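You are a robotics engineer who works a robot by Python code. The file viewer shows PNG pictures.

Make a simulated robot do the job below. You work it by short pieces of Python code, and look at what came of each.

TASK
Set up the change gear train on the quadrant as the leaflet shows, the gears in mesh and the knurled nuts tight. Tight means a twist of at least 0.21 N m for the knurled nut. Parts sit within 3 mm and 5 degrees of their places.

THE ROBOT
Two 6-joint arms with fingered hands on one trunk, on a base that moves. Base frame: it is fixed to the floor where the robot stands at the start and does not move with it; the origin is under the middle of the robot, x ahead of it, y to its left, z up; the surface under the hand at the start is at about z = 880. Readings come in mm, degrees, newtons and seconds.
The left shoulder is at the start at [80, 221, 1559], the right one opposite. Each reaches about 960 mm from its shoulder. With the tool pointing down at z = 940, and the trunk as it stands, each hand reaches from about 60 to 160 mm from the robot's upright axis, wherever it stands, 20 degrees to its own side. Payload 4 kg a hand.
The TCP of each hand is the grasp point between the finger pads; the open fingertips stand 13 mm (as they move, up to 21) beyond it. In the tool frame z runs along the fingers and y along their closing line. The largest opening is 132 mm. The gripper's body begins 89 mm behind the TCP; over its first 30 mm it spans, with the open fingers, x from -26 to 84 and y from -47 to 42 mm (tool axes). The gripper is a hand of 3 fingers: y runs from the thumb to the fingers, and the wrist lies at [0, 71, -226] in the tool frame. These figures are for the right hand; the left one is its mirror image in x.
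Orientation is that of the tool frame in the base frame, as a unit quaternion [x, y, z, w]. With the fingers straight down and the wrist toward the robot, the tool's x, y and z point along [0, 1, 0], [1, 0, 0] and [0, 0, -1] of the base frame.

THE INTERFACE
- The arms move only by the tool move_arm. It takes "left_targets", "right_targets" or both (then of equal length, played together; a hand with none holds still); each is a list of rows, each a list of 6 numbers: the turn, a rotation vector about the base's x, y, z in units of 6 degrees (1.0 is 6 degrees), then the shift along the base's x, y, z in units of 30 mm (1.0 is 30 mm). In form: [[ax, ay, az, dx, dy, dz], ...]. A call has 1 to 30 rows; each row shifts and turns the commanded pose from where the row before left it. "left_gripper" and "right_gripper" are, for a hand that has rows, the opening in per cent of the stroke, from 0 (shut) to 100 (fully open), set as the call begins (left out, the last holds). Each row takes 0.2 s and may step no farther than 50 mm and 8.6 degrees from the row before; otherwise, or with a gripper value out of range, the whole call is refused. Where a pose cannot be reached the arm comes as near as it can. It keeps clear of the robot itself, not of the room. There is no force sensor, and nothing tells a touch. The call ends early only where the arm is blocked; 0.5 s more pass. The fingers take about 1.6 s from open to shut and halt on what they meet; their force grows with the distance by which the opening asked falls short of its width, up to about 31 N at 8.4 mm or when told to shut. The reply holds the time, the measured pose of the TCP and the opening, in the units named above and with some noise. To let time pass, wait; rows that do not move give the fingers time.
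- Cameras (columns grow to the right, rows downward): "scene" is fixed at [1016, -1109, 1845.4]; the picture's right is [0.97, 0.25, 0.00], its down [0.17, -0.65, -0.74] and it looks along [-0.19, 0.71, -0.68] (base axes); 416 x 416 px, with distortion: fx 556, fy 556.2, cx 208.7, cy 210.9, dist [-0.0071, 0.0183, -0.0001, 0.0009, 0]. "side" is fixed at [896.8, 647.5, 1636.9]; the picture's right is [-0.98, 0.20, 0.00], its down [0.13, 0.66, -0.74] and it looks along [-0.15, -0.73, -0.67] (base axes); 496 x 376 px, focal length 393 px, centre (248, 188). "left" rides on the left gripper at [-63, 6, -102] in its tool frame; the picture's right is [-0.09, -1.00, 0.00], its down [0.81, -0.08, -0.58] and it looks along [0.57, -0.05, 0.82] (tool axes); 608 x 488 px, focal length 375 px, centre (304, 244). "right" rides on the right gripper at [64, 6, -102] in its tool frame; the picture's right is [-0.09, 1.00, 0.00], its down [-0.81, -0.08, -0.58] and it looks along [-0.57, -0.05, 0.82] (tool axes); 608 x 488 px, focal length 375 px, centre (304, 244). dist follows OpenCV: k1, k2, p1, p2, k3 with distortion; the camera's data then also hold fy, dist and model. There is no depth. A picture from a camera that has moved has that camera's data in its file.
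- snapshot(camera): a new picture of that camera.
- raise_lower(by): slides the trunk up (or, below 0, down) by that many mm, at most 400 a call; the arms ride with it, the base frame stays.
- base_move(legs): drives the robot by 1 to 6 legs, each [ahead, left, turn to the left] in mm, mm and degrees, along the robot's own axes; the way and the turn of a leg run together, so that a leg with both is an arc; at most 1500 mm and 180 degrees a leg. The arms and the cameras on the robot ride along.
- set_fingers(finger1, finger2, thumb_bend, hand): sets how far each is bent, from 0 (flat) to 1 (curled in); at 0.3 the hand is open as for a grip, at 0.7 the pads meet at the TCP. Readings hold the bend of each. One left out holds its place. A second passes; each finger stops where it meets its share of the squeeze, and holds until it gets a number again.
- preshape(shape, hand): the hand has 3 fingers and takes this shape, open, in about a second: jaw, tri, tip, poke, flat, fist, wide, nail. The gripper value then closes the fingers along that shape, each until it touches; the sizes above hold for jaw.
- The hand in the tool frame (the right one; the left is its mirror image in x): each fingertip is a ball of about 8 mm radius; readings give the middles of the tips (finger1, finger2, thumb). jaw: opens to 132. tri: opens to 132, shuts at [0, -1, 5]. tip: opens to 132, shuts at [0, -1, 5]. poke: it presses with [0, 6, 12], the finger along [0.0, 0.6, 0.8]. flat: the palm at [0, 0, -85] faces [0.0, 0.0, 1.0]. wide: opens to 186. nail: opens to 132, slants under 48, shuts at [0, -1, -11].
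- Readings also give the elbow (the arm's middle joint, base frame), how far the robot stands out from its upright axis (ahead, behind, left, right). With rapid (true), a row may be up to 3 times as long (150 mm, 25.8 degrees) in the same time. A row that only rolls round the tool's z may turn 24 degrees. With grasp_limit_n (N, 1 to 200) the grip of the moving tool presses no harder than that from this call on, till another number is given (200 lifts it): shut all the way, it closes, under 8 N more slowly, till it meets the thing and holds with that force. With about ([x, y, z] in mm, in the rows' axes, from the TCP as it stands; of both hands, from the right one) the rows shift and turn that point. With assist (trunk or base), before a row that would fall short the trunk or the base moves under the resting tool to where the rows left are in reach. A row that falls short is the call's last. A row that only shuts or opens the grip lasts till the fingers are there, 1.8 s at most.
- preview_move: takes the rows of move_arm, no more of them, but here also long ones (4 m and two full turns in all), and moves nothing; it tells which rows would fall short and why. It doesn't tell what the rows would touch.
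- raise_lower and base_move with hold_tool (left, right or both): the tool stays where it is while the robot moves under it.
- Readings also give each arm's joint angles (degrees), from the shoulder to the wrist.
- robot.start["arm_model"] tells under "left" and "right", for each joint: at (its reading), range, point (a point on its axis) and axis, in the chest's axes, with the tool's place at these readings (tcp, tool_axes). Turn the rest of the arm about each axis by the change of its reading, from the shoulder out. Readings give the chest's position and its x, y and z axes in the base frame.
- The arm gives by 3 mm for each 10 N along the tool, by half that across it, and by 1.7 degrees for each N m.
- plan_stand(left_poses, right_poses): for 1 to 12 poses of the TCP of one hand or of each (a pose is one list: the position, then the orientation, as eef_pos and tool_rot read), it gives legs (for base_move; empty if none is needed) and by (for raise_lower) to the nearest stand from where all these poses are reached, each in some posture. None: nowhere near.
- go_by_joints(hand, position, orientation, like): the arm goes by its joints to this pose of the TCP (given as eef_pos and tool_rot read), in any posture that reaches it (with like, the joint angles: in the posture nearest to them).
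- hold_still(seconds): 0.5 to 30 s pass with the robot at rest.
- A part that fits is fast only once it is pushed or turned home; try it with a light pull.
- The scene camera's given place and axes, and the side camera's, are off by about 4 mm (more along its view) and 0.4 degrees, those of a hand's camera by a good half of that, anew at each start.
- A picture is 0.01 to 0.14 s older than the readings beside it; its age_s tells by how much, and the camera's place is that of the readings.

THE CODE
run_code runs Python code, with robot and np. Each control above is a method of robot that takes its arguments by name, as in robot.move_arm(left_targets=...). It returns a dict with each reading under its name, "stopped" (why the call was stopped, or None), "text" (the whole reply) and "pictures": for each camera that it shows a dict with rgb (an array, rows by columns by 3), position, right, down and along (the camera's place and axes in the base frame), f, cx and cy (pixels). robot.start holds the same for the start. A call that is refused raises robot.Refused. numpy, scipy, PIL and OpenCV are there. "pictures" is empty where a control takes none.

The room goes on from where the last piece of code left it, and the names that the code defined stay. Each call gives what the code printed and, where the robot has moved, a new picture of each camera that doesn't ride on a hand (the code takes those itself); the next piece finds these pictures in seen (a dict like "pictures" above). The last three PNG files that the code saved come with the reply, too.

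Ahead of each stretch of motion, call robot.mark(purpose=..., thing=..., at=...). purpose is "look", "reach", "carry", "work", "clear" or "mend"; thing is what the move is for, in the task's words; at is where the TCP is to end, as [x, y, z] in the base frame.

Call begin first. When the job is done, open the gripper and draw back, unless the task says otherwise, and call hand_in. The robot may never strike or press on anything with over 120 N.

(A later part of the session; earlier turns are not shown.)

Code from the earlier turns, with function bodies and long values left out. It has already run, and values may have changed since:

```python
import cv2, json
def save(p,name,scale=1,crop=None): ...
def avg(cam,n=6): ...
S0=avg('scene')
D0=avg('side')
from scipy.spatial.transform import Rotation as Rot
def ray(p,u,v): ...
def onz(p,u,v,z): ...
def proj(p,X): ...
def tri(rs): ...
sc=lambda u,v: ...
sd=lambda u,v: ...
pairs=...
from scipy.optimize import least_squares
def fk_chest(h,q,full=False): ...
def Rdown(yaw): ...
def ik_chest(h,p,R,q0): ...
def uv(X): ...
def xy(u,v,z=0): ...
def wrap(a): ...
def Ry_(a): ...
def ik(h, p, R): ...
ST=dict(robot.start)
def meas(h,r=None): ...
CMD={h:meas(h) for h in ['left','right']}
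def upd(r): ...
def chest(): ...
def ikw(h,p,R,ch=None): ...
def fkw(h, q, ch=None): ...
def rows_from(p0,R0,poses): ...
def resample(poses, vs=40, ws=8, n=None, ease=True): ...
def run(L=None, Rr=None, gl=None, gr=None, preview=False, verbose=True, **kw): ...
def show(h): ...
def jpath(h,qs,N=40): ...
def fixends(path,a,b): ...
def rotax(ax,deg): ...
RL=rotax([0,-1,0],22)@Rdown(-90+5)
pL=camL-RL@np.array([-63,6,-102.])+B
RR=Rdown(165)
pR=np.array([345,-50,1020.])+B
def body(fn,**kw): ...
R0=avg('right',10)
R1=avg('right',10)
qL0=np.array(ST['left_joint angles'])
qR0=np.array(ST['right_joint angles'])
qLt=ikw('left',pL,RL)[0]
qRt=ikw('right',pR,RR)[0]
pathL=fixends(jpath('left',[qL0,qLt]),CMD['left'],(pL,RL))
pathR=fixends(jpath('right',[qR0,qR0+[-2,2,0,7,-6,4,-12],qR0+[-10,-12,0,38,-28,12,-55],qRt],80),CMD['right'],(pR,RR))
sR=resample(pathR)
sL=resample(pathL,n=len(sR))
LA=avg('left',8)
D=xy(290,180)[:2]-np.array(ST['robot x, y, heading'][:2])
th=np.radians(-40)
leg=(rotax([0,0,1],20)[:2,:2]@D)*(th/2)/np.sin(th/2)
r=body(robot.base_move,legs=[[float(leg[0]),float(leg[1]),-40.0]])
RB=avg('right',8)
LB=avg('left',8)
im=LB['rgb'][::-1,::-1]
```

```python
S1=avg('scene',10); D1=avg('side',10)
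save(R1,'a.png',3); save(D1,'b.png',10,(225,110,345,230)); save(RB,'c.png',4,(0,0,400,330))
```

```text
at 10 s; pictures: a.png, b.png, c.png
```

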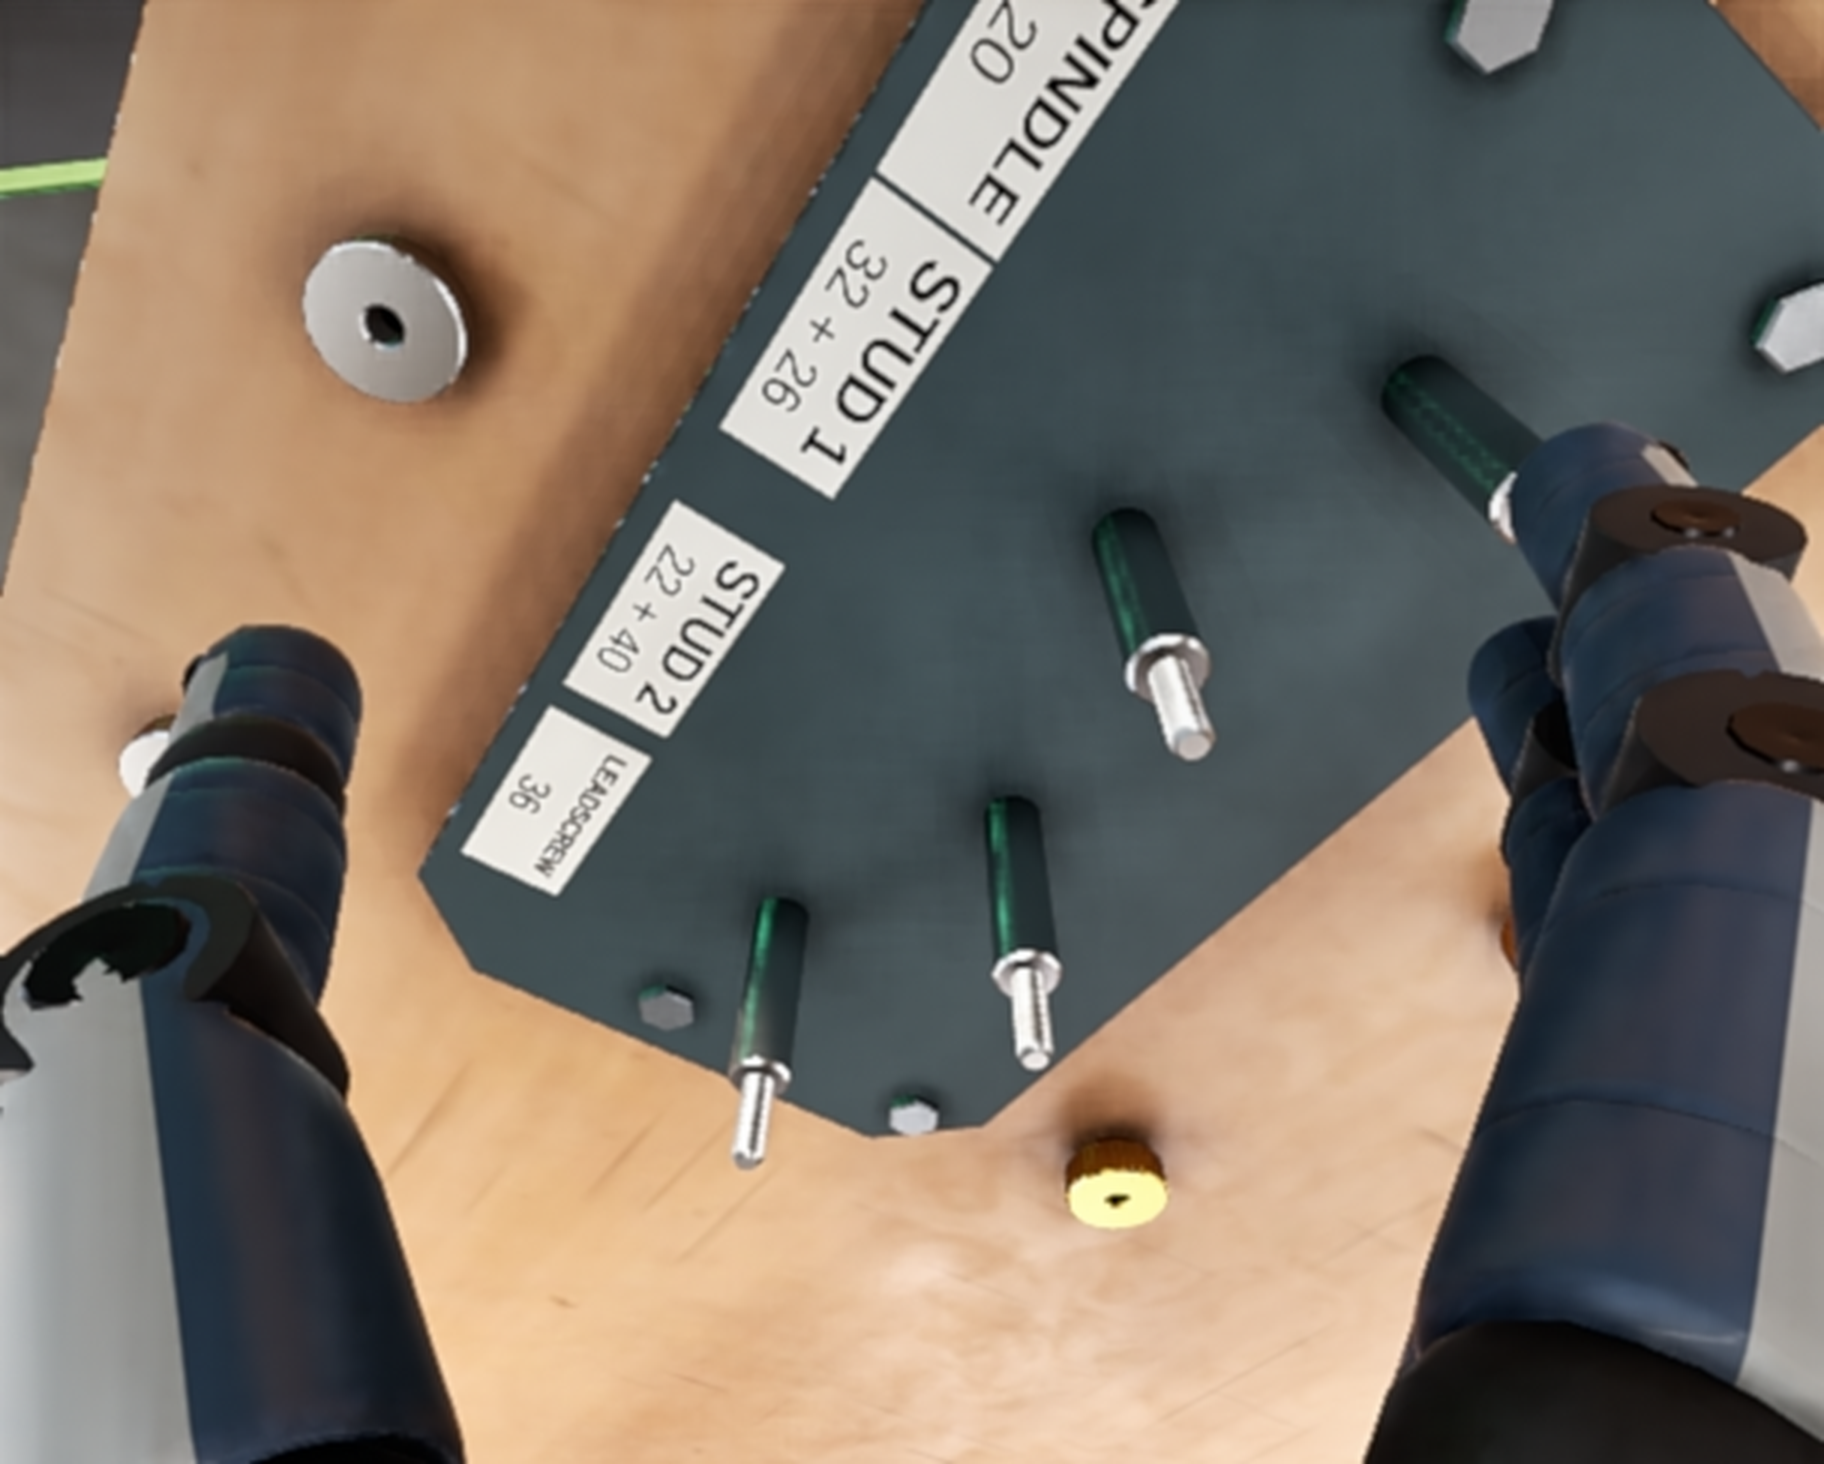

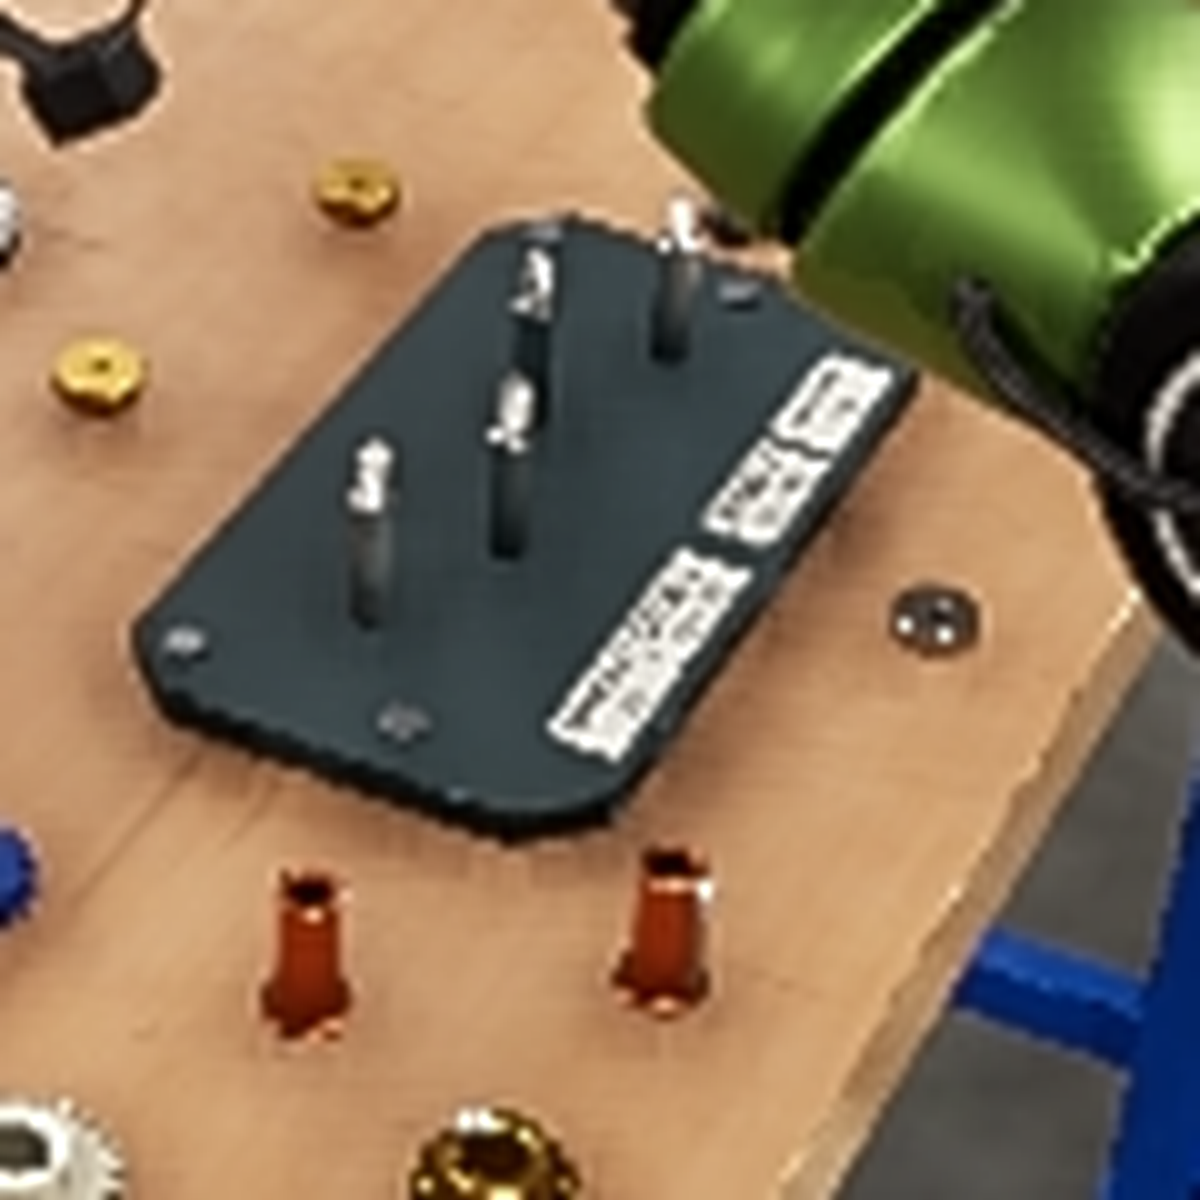

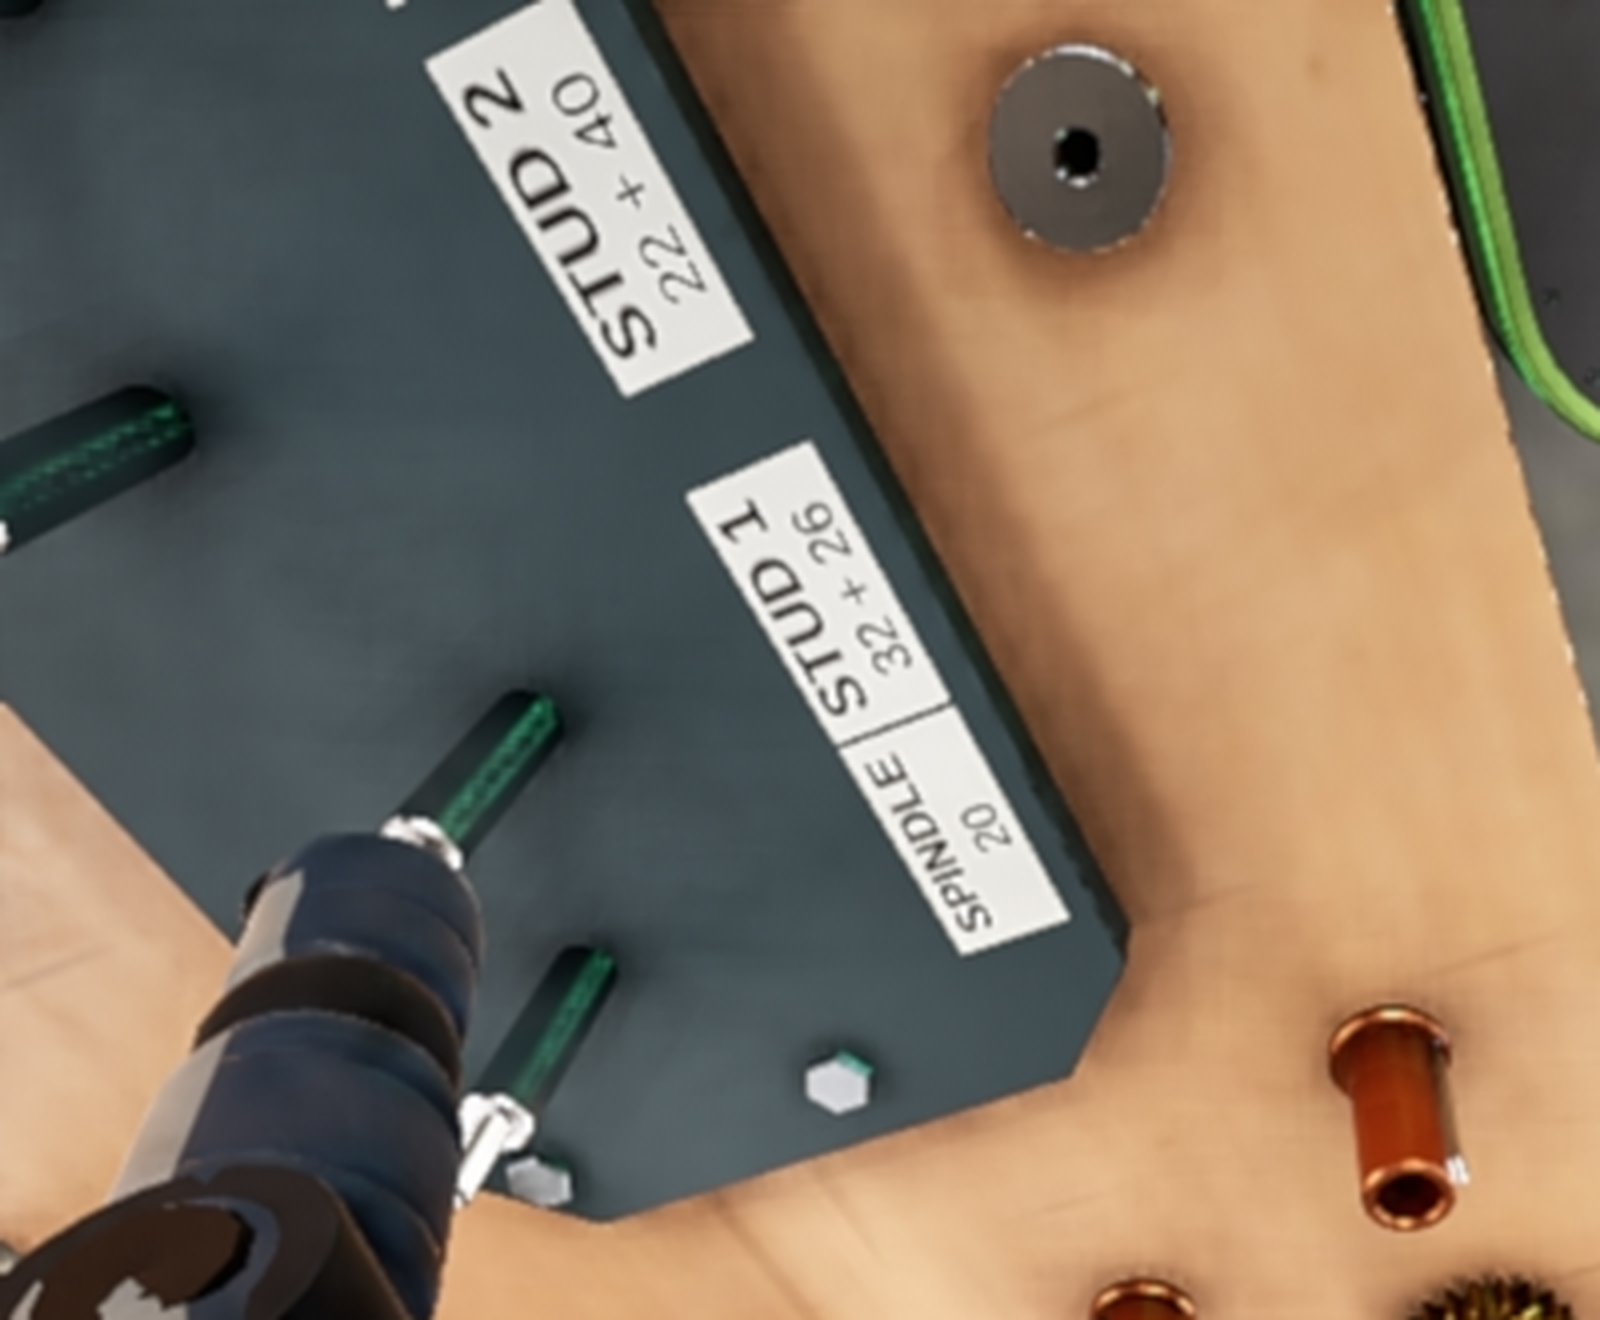

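```python
VIEWS={'S':(S0,'scene'),'D':(D0,'side'),'R0':(R0,'right'),'R1':(R1,'right'),'RB':(RB,'right'),'LA':(LA,'left'),'LB':(LB,'left')}
OBS=[]
def ob(view,d,scale=1,off=(0,0),sig=0.5,flip=False):
    for k,(a,b) in d.items():
        u,v=off[0]+a/scale-.5,off[1]+b/scale-.5
        if flip: u,v=607-u,487-v
        OBS.append((view,k,u,v,sig))
for k,(a,b) in pairs.items():
    if k in('tablecorner','leafcorner','w2'): 
        if k=='w2': ob('S',{k:a},4,(40,110))
        continue
    ob('S',{k:a},4,(40,110)); ob('D',{k:b},4,(80,100))
ob('S',{'w4':(281,448),'bolt3':(194,625),'bolt4':(252,705),'s2top':(358,518),'bushD_top':(524,305)},4,(40,110))
ob('D',{'w4':(935,620),'bolt3':(738,290),'bushD_top':(675,862),'L0FL':(547,725),'L0NL':(617,760),'L1FR':(684,549),'L1NR':(752,570),'L2FL':(703,527),'L3FR':(832,356),'L3NR':(893,372),'s0top':(374,447),'s1top':(517,380),'s2top':(538,255),'s3top':(681,205)},10,(225,110),0.6)
ob('R0',{'L1NL':(580,143),'L1FL':(668,210),'L1FR':(547,381),'L1NR':(462,329),'L2NL':(429,383),'L2FL':(513,429),'L2FR':(425,553),'L2NR':(349,516),'L3NL':(338,531),'L3FL':(414,565),'L3FR':(346,661),'L3NR':(276,631),'w4':(203,252),'n4':(756,865),'bolt3':(428,740),'bolt4':(609,811),'s1top':(831,597),'s2top':(703,812),'s3top':(484,877)},2)
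ob('R1',{'L1NL':(873,178),'L1FL':(992,266),'L1FR':(832,499),'L1NR':(719,429),'L2NL':(677,500),'L2FL':(786,566),'L2FR':(667,738),'L2NR':(562,684),'L3NL':(552,705),'L3FL':(652,758),'L3FR':(555,896),'L3NR':(460,852),'w4':(383,324),'n4':(1117,1199),'bolt3':(665,1010),'bolt4':(913,1118),'s1top':(1191,743),'s2top':(1035,1057),'s3top':(747,1156)},3)
ob('RB',{'L2FR':(424,63),'L2NL':(755,339),'L2FL':(628,398),'L1FR':(685,493),'L1NR':(809,440),'L1NL':(950,701),'L1FL':(838,742),'L0NL':(1071,918),'L0FL':(966,956),'w4':(1077,155),'bolt2':(838,1085),'bolt1':(540,1183)},4)
ob('RB',{'bushD_top':(1214,412),'bushC_top':(804,816),'g20':(1352,718),'g22':(227,872),'g26':(857,1060),'sp1':(1522,1162),'sp2':(479,1193),'n1':(333,1340),'g32':(1452,1424),'g36':(778,1518)},6,(150,230),0.6)
ob('LA',{'g20':(108,150),'sp1':(374,345),'g32':(470,457),'g36':(323,519),'w1':(391,576),'bushA_top':(610,538),'bushB_top':(484,584)},2,sig=0.6)
ob('LB',{'n1':(391,1107),'n2':(1036,1216)},2.5,flip=True)
def camR(p): return Rot.from_matrix(np.stack([p['right'],p['down'],p['along']],1)).as_matrix()
def corr(p,m,n=None):
    # m: mount correction (rotvec deg, shift mm) in camera frame; n: world-frame correction about the camera place
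    R=camR(p); pos=p['position']+R@m[3:6]; R=R@Rot.from_rotvec(np.radians(m[:3])).as_matrix()
    if n is not None: pos=pos+n[3:6]; R=Rot.from_rotvec(np.radians(n[:3])).as_matrix()@R
    q=dict(p); q.update(position=pos,right=R[:,0],down=R[:,1],along=R[:,2]); return q
ZG={'bush':lambda k:k.startswith('bush'),'hub':lambda k:k[0]=='g' or k.startswith('sp'),'nut':lambda k:k[0]=='n','wash':lambda k:k[0]=='w','lab':lambda k:k[0]=='L','stop':lambda k:k.endswith('top') and k[0]=='s','bolt':lambda k:k.startswith('bolt')}
Z0={'bush':921,'hub':899,'nut':892,'wash':886,'lab':890,'stop':952,'bolt':894}
def zg(k): return [g for g in ZG if ZG[g](k)][0]
def BA():
    names=sorted({o[1] for o in OBS}); cams=['scene','side','left','right']; hv=[v for v in VIEWS if VIEWS[v][1] in('left','right')]
    init={}
    for o in OBS: init.setdefault(o[1],onz(VIEWS[o[0]][0],o[2],o[3],Z0[zg(o[1])])[:2])
    x0=np.r_[np.zeros(24+6*len(hv)),list(Z0.values()),np.concatenate([init[n] for n in names])]
    def un(x):
        M={c:x[6*i:6*i+6] for i,c in enumerate(cams)}; N={v:x[24+6*i:30+6*i] for i,v in enumerate(hv)}; a=24+6*len(hv)
        Z=dict(zip(Z0,x[a:a+len(Z0)])); a+=len(Z0)
        X={n:np.r_[x[a+2*i:a+2*i+2],Z[zg(n)]] for i,n in enumerate(names)}; return M,N,Z,X
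    def f(x):
        M,N,Z,X=un(x); V={v:corr(p,M[c],N.get(v)) for v,(p,c) in VIEWS.items()}
        r=[(proj(V[v],X[k])-[u,w])/s for v,k,u,w,s in OBS]
        pr=[M[c]/(np.array([.3]*3+[3,3,6]) if c in cams[:2] else np.array([.2]*3+[1.6,1.6,3])) for c in cams]+[N[v]/np.array([.12]*3+[.6]*3) for v in hv]
        return np.concatenate(r+pr)
    s=least_squares(f,x0,loss='soft_l1',f_scale=2); M,N,Z,X=un(s.x); r=f(s.x)
    for i,o in enumerate(OBS):
        if np.hypot(*r[2*i:2*i+2])>2.5: print('res',o[:2],r[2*i:2*i+2]*o[4])
    sd_=np.sqrt(np.diag(np.linalg.inv(s.jac.T@s.jac))); print('sd mounts',sd_[12:24]); print('sd Z',sd_[24+6*len(hv):][:7])
    return M,N,Z,X
MNT,NV,ZZ,XP=BA()
print(MNT,NV,ZZ)
for k,v in XP.items(): print(k,v,uv(v))
for a,b in [('s0top','s1top'),('s1top','s2top'),('s2top','s3top'),('L1NL','L1NR'),('L1NL','L1FL')]: print(a,b,np.linalg.norm(XP[a]-XP[b]))
```

```text
sd mounts [0.15 0.16 0.15 1.3  1.33 1.62 0.13 0.15 0.13 0.7  1.08 1.46]
sd Z [1.84 1.83 1.87 1.94 1.94 1.85 1.87]
{'scene': array([ 0.05, -0.2 ,  0.07, -1.04, -1.08,  4.97]), 'side': array([ 0.  , -0.18, -0.12,  0.28,  3.58, -4.28]), 'left': array([-0.05,  0.01, -0.02,  0.94,  0.46,  3.39]), 'right': array([-0.17, -0.15, -0.06,  1.26, -0.3 , -4.03])} {'R0': array([-0.14,  0.02, -0.01,  0.55, -0.34, -0.39]), 'R1': array([ 0.06, -0.01,  0.05, -0.43,  0.03,  0.24]), 'RB': array([-0.05, -0.01, -0.05, -0.39, -0.15,  0.22]), 'LA': array([-0.05, -0.08, -0.01,  0.43, -0.07,  0.02]), 'LB': array([ 0.08,  0.02,  0.02, -0.08,  0.37, -0.04])} {'bush': np.float64(924.0920278671459), 'hub': np.float64(899.9743239772228), 'nut': np.float64(894.9262100921164), 'wash': np.float64(887.2176596946657), 'lab': np.float64(894.2148645690802), 'stop': np.float64(957.1091669990423), 'bolt': np.float64(896.6827361653791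)}
L0FL [ 646.81 -159.06  894.21] [293.91 597.73]
L0NL [ 629.6  -145.05  894.21] [293.59 575.54]
L1FL [ 615.75 -195.87  894.21] [245.76 597.59]
L1FR [ 586.24 -231.52  894.21] [199.48 597.91]
L1NL [ 599.39 -181.96  894.21] [245.89 576.12]
L1NR [ 569.32 -217.28  894.21] [199.51 575.78]
L2FL [ 576.33 -243.41  894.21] [184.   597.95]
L2FR [ 546.48 -279.25  894.21] [137.35 598.13]
L2NL [ 559.28 -229.32  894.21] [183.83 575.83]
L2NR [ 529.39 -265.1   894.21] [137.21 575.94]
L3FL [ 542.38 -283.6   894.21] [131.38 597.78]
L3FR [ 512.36 -319.4   894.21] [ 84.66 597.8 ]
L3NL [ 525.51 -269.7   894.21] [131.19 575.92]
L3NR [ 495.61 -304.99  894.21] [ 84.93 575.7 ]
bolt1 [ 741.23 -215.85  896.68] [311.1  706.57]
bolt2 [ 686.3  -169.78  896.68] [311.09 634.87]
bolt3 [ 529.52 -355.97  896.68] [ 67.68 634.45]
bolt4 [ 584.55 -402.1   896.68] [ 67.72 706.25]
bushA_top [917.5  251.61 924.09] [782.5  541.11]
bushB_top [1017.53  169.38  924.09] [783.81 670.6 ]
bushC_top [733.44 -78.29 924.09] [411.48 612.17]
bushD_top [636.72 -69.47 924.09] [356.06 532.41]
g20 [700.12  -0.87 899.97] [449.36 536.88]
g22 [ 821.31 -142.96  899.97] [418.41 721.05]
g26 [821.11 -25.4  899.97] [508.34 645.33]
g32 [884.44 152.31 899.97] [685.18 579.62]
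g36 [995.34  44.   899.97] [673.49 734.19]
g40 [ 794.14 -463.21  899.97] [155.62 906.09]
n1 [974.56 -71.77 894.93] [571.46 792.68]
n2 [ 856.32 -218.71  894.93] [382.89 796.56]
n3 [ 742.44 -358.86  894.93] [202.33 799.42]
n4 [ 637.96 -446.34  894.93] [ 68.15 775.61]
s0top [ 684.8  -220.61  957.11] [271.18 666.39]
s1top [ 636.57 -243.22  957.11] [222.86 643.98]
s2top [ 614.22 -304.84  957.11] [161.29 666.46]
s3top [ 562.16 -327.62  957.11] [110.38 641.23]
sp1 [791.82 100.86 899.97] [586.24 541.74]
sp2 [895.87 -68.72 899.97] [523.22 730.45]
w1 [1107.79   84.1   887.22] [776.5  794.56]
w2 [ 879.94 -538.99  887.22] [ 152.73 1020.53]
w3 [ 438.2  -286.57  887.22] [ 62.15 519.89]
w4 [ 515.8  -197.42  887.22] [180.31 522.02]
s0top s1top 53.26280912777068
s1top s2top 65.54728019407962
s2top s3top 56.82389762032001
L1NL L1NR 46.38933670913389
L1NL L1FL 21.47643373856262
at 10 s; pictures: none, as the robot has not moved
```

```python
def cal(p,c,n=None): return corr(p,MNT[c],n)
def ortho(p,c,half=25,res=0.2,R=None,interp=cv2.INTER_CUBIC):
    # top view in base axes: x to the right, y up
    g=np.arange(-half,half+1e-6,res); xx,yy=np.meshgrid(g,-g)
    X=np.stack([xx,yy,0*xx],-1)
    if R is not None: X=X@R.T
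    q=proj(p,X+c).astype(np.float32)
    return cv2.remap(p['rgb'],q[...,0],q[...,1],interp)
def tile(ims,n,labels=None):
    h,w=ims[0].shape[:2]; rows=(len(ims)+n-1)//n; out=np.zeros((rows*h,n*w,3),np.uint8)
    for i,im in enumerate(ims):
        im=im.copy()
        if labels: cv2.putText(im,labels[i],(3,15),0,0.5,(0,255,0),1,cv2.LINE_AA)
        out[i//n*h:i//n*h+h,i%n*w:i%n*w+w]=im
    return out
V={v:cal(p,c,NV.get(v)) for v,(p,c) in VIEWS.items()}
L=[('RB','bushD_top'),('RB','bushC_top'),('LA','bushA_top'),('LA','bushB_top'),('D','bushA_top'),('D','bushB_top'),('RB','g20'),('LA','g20'),('RB','g22'),('RB','g26'),('LA','g32'),('RB','g32'),('D','g32'),('LA','g36'),('D','g36'),('S','g36'),('S','g40'),('D','g40'),('RB','sp1'),('LA','sp1'),('RB','sp2'),('D','sp2'),('S','sp2'),('S','g26')]
save(tile([ortho(V[v],XP[k],25,0.17) for v,k in L],6,[v+' '+k for v,k in L]),'a.png')
```

```text
at 10 s; pictures: a.png
```

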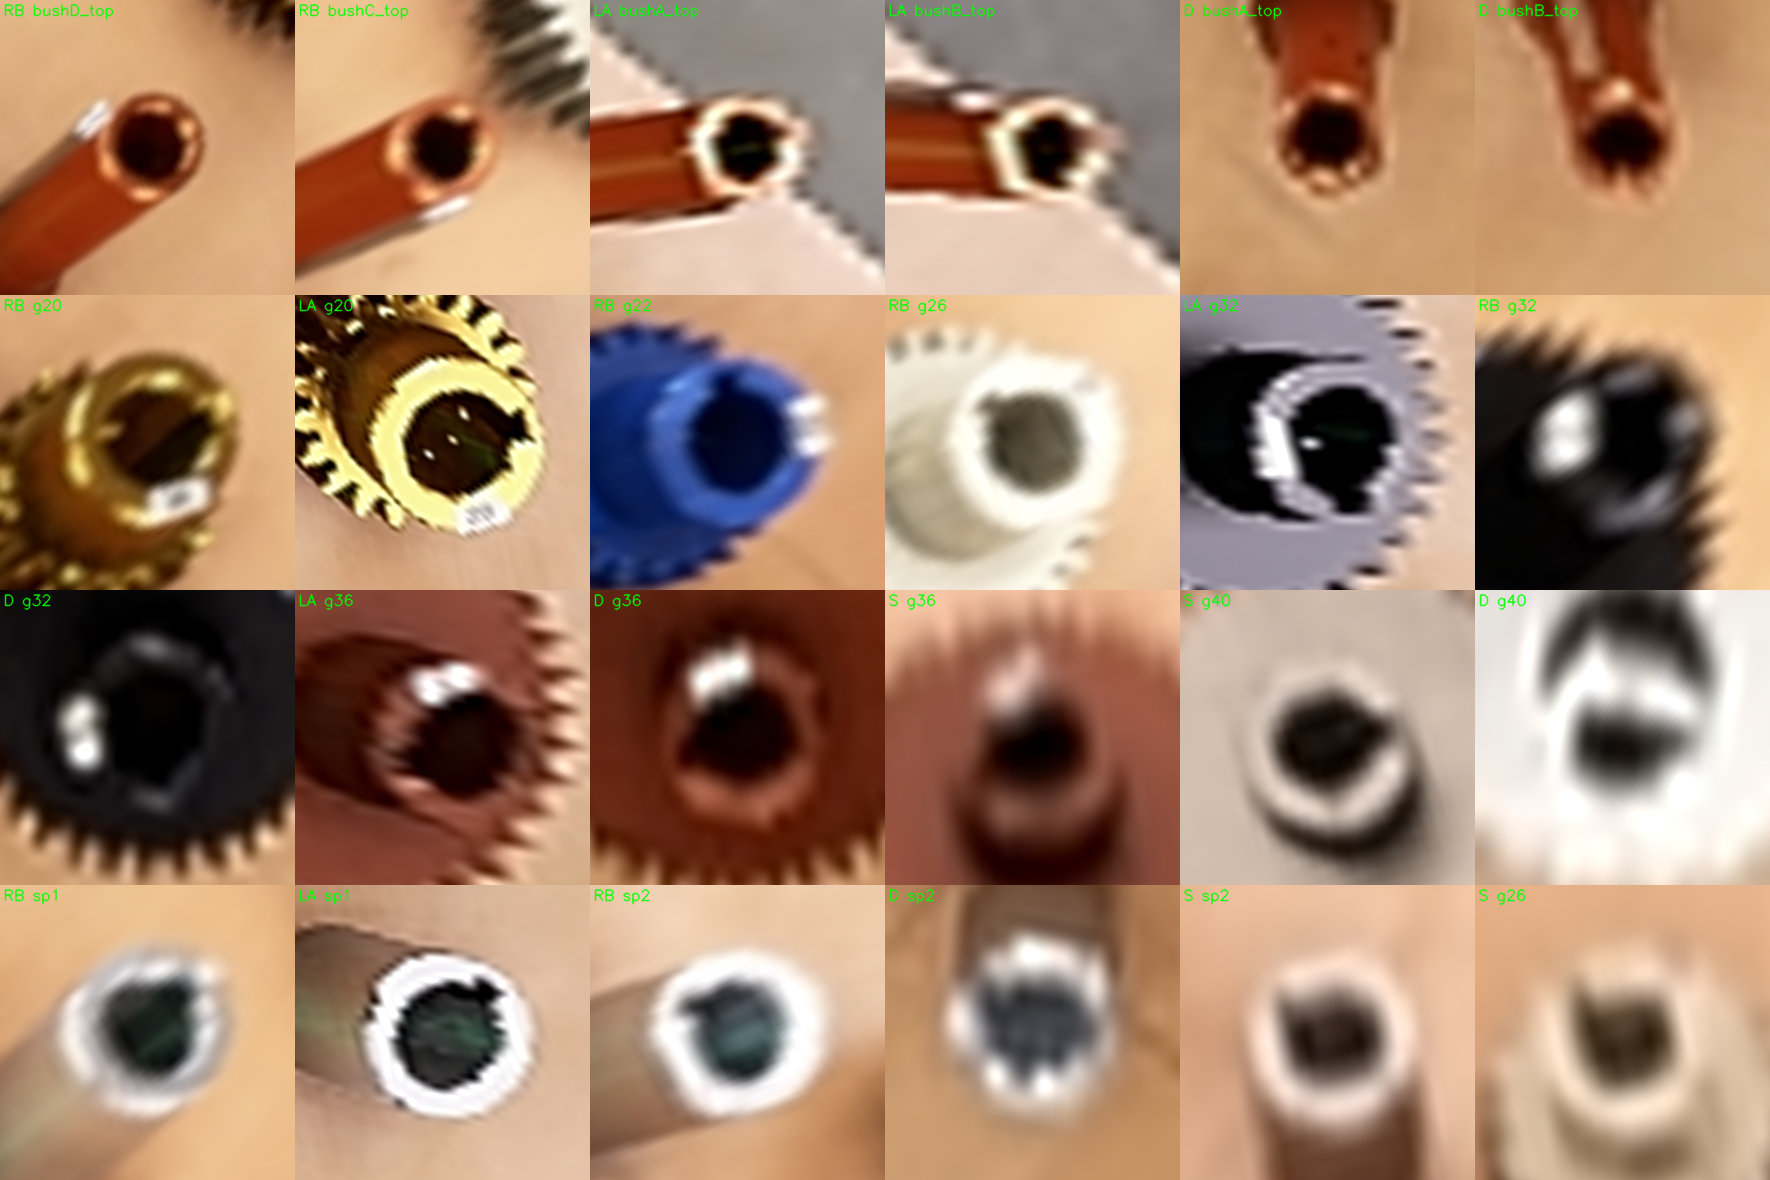

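```python
def pose(p,yaw): return (np.array(p,float),Rdown(yaw))
def yawof(R): return np.degrees(np.arctan2(R[1,1],R[0,1]))
def lerp(a,b,t): return (a[0]*(1-t)+b[0]*t, Rot.from_rotvec(Rot.from_matrix(b[1]@a[1].T).as_rotvec()*t).as_matrix()@a[1])
def dense(h,wps,rad=30):
    W=[CMD[h]]+list(wps); out=[W[0]]; cur=W[0]
    for i in range(1,len(W)):
        if i<len(W)-1:
            l0=np.linalg.norm(W[i][0]-W[i-1][0])+1e-6; l1=np.linalg.norm(W[i+1][0]-W[i][0])+1e-6
            rr=rad[i-1] if isinstance(rad,(list,tuple)) else rad
            a=lerp(W[i],W[i-1],min(rr/l0,.5 if i>1 else .9)); b=lerp(W[i],W[i+1],min(rr/l1,.5 if i<len(W)-2 else .9))
            out+=[lerp(cur,a,t) for t in np.linspace(0,1,9)[1:]]
            out+=[lerp(lerp(a,W[i],t),lerp(W[i],b,t),t) for t in np.linspace(0,1,9)[1:]]; cur=b
        else: out+=[lerp(cur,W[i],t) for t in np.linspace(0,1,9)[1:]]
    return out
def plan(h,wps,rad=30,vs=40,ws=8,n=None,ease=True,quiet=False):
    s=resample(dense(h,wps,rad),vs,ws,n,ease); m=[ikw(h,*x) for x in s]
    mm=min(x[1] for x in m); jump=max([np.abs(m[i][0]-m[i-1][0]).max() for i in range(1,len(m)) if m[i][0] is not None and m[i-1][0] is not None]+[0])
    if not quiet or mm<2: print(h,'rows',len(s),'min margin',round(mm,1),'max joint step',round(jump,1))
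    return s
def pct(mm): return float(np.clip(mm/132*100,0,100))
SHOTS={}
def shot(h,name=None,n=8):
    p=avg(h,n); p['st']=dict(ST); p['cmd']=(CMD[h][0].copy(),CMD[h][1].copy()); p['hand']=h
    if name: SHOTS[name]=p
    return p
hD=pose(np.r_[XP['bushD_top'][:2],962],140); hA=pose(np.r_[XP['bushA_top'][:2],962],-100)
sL=plan('left',[(np.array([890,120,1030.]),lerp(CMD['left'],hA,.8)[1]),hA],rad=80)
sR=plan('right',[hD],n=len(sL))
run(sL,sR,preview=True)
robot.mark(purpose='reach',thing='keyed bushes',at=hD[0].tolist())
run(sL,sR,gl=pct(60),gr=pct(60))
pl=shot('left','hA'); pr=shot('right','hD')
print(ST['left_fingertips'],ST['right_fingertips'],ST['chest axes'])
save(pl,'l.png',2.5); save(pr,'r.png',2.5)
```

```text
left rows 12 min margin 10.9 max joint step 4.9
right rows 12 min margin 30.5 max joint step 2.4
every row is in reach
left fingertips at the last pose, as now bent (base frame): [[894.0, 181.0, 956.0], [918.0, 177.0, 956.0], [932.0, 326.0, 957.0]]
right fingertips at the last pose, as now bent (base frame): [[573.0, -31.0, 956.0], [589.0, -13.0, 957.0], [695.0, -118.0, 958.0]]
t=14.1 left pos [919.6 253.6 959. ] err [ 2.1   1.99 -3.  ] roterr [0.01 0.11 0.24] open 59.3
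t=14.1 right pos [637.3 -68.8 961.7] err [ 0.58  0.67 -0.3 ] roterr [ 0.2  -0.16 -0.1 ] open 59.6
[[-12.1, 38.3, 4.6], [12.2, 38.4, 5.1], [0.1, -38.9, 4.0]] [[12.8, 37.9, 6.2], [-12.6, 38.2, 6.7], [0.1, -39.1, 3.6]] [[0.7513, -0.66, -0.0014], [0.66, 0.7513, -0.0011], [0.0017, -0.0001, 1.0]]
at 14 s; pictures: scene, side, l.png, r.png
```

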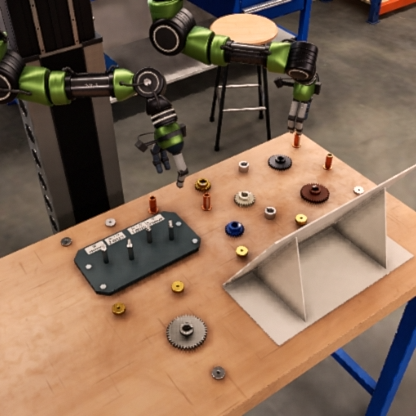

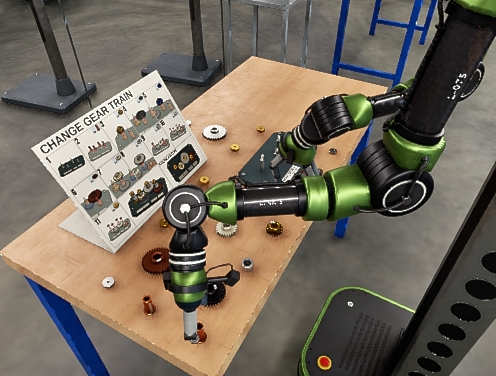

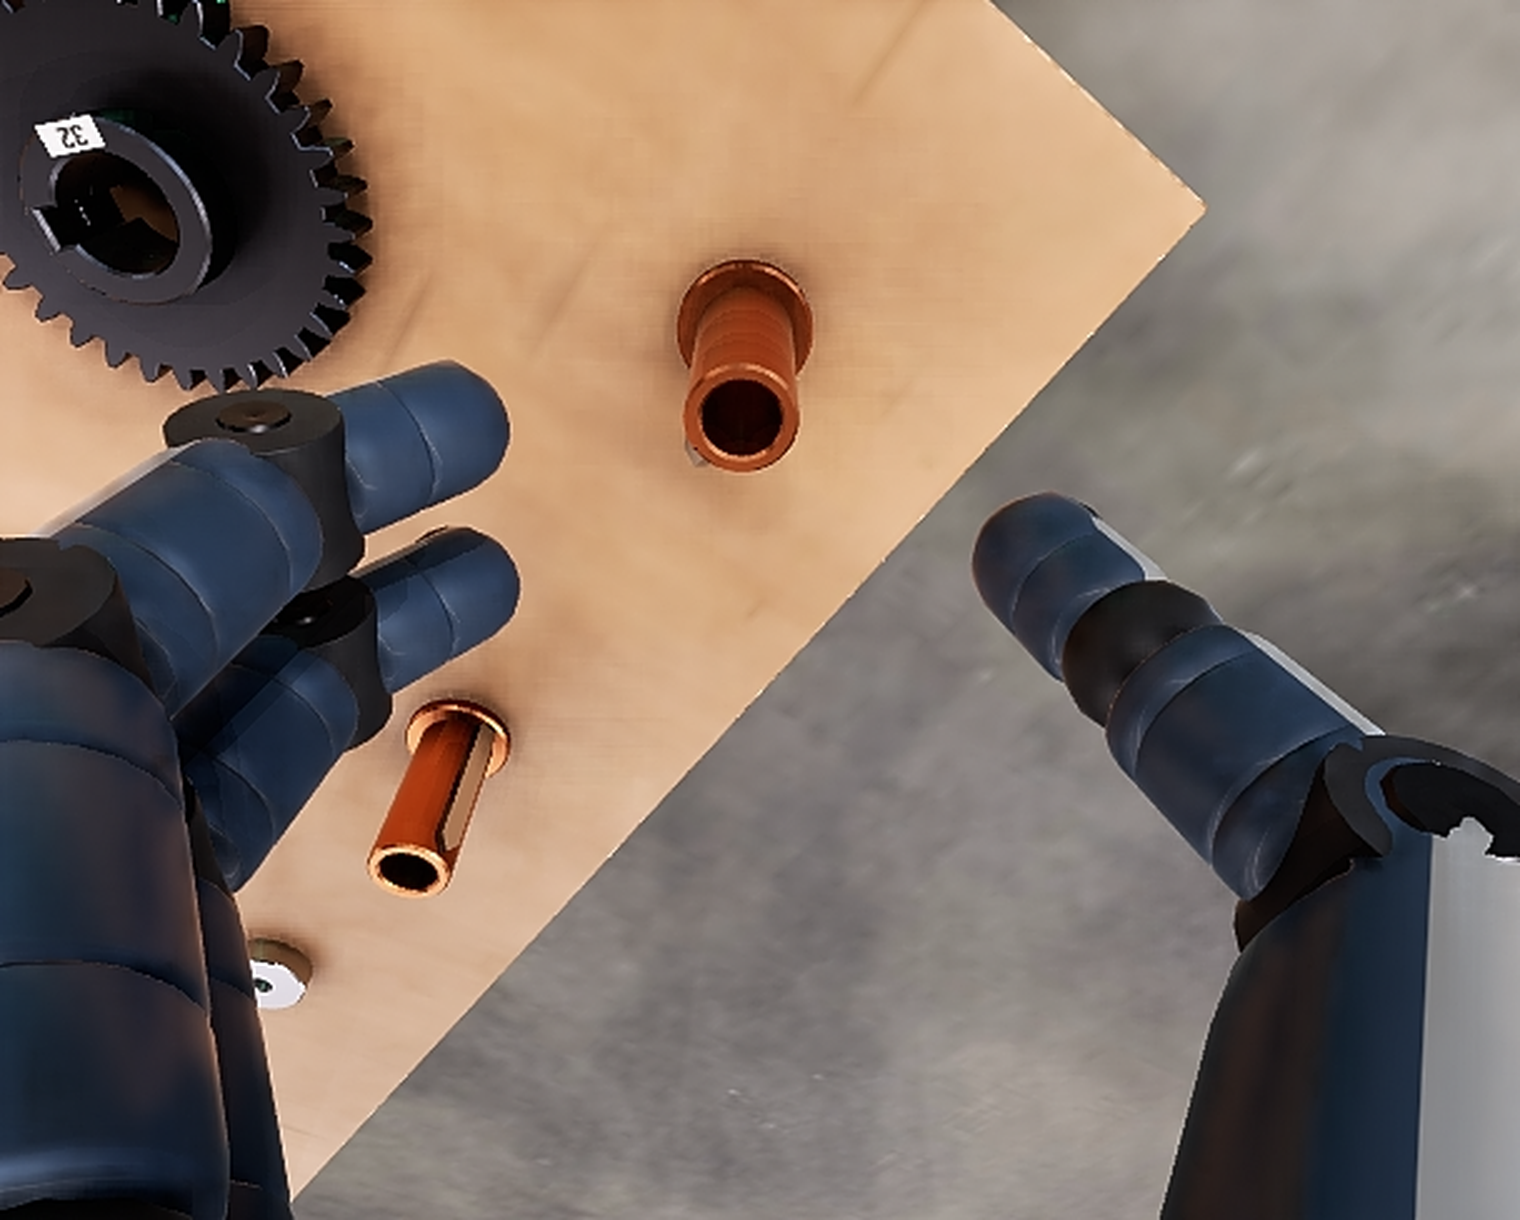

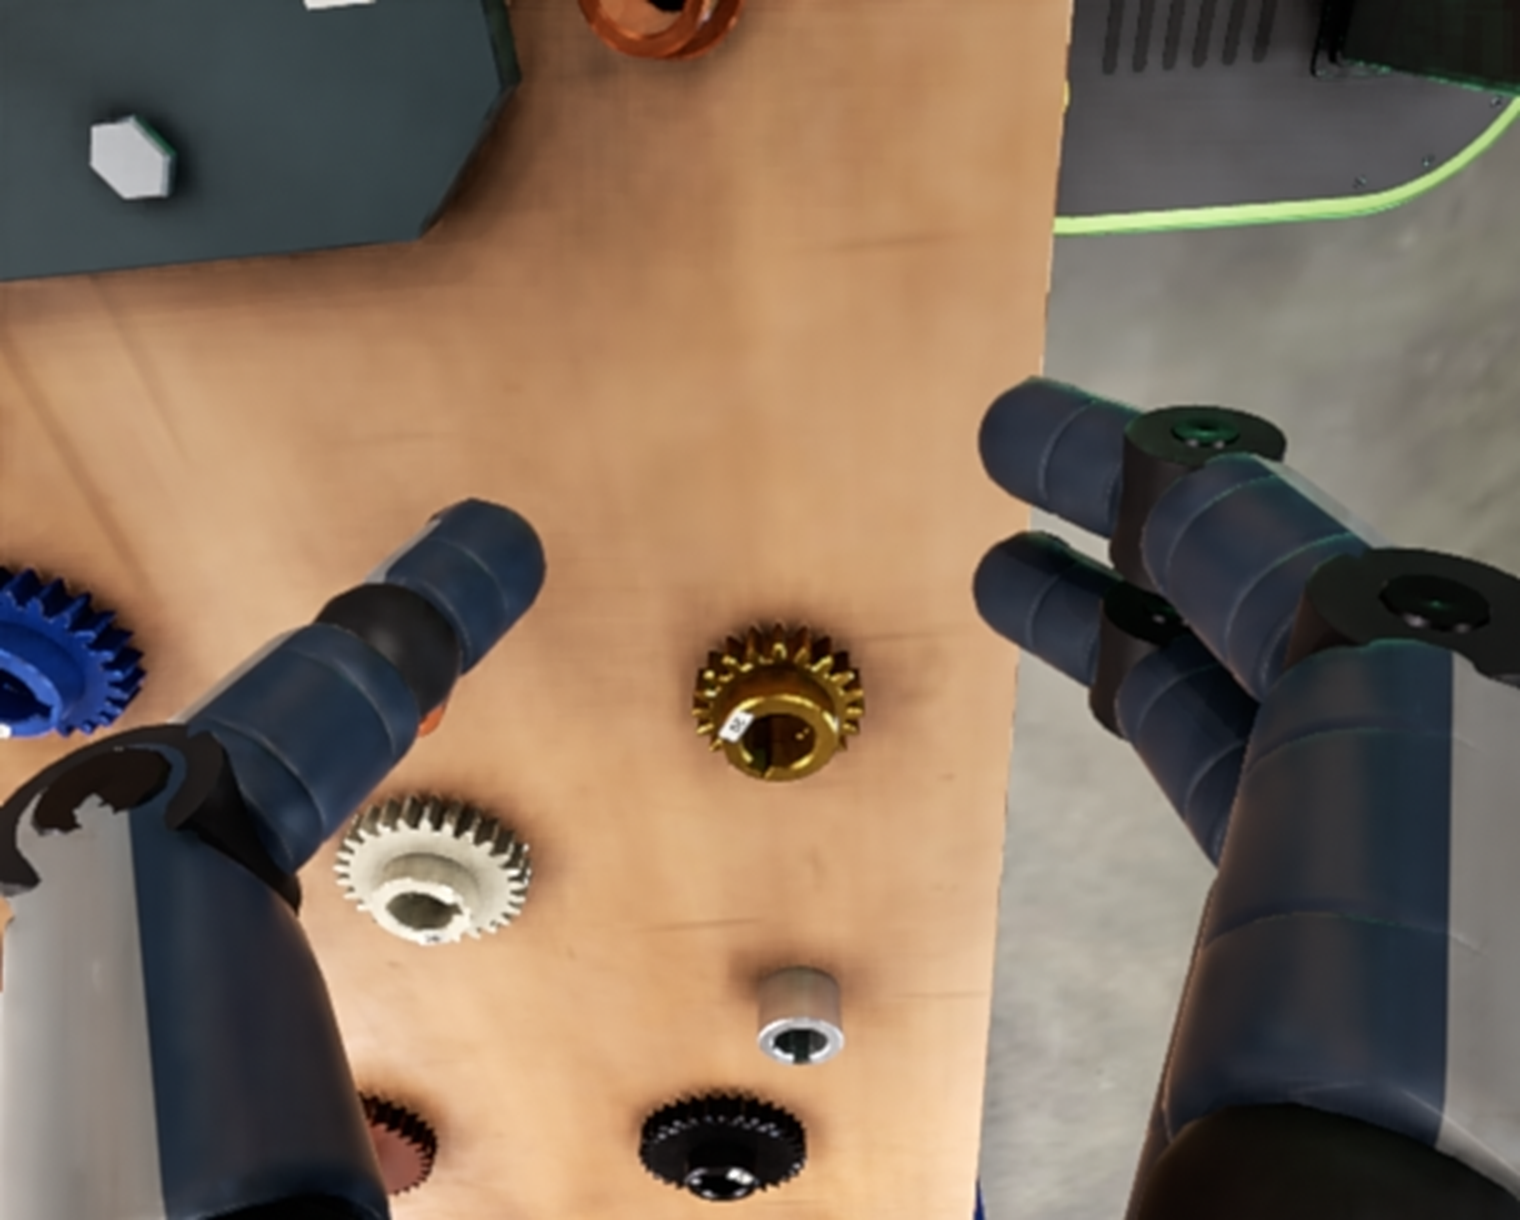

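```python
S2=avg('scene',10); D2=avg('side',10)
a=np.concatenate([S1['rgb'][150:330,40:260],S2['rgb'][150:330,40:260]],1); save(a,'a.png',4)
a=np.concatenate([D1['rgb'][110:350,90:350],D2['rgb'][110:350,90:350]],1); save(a,'b.png',3.5)
save(pr,'c.png',8,(200,0,330,60))
```

```text
at 14 s; pictures: a.png, b.png, c.png
```

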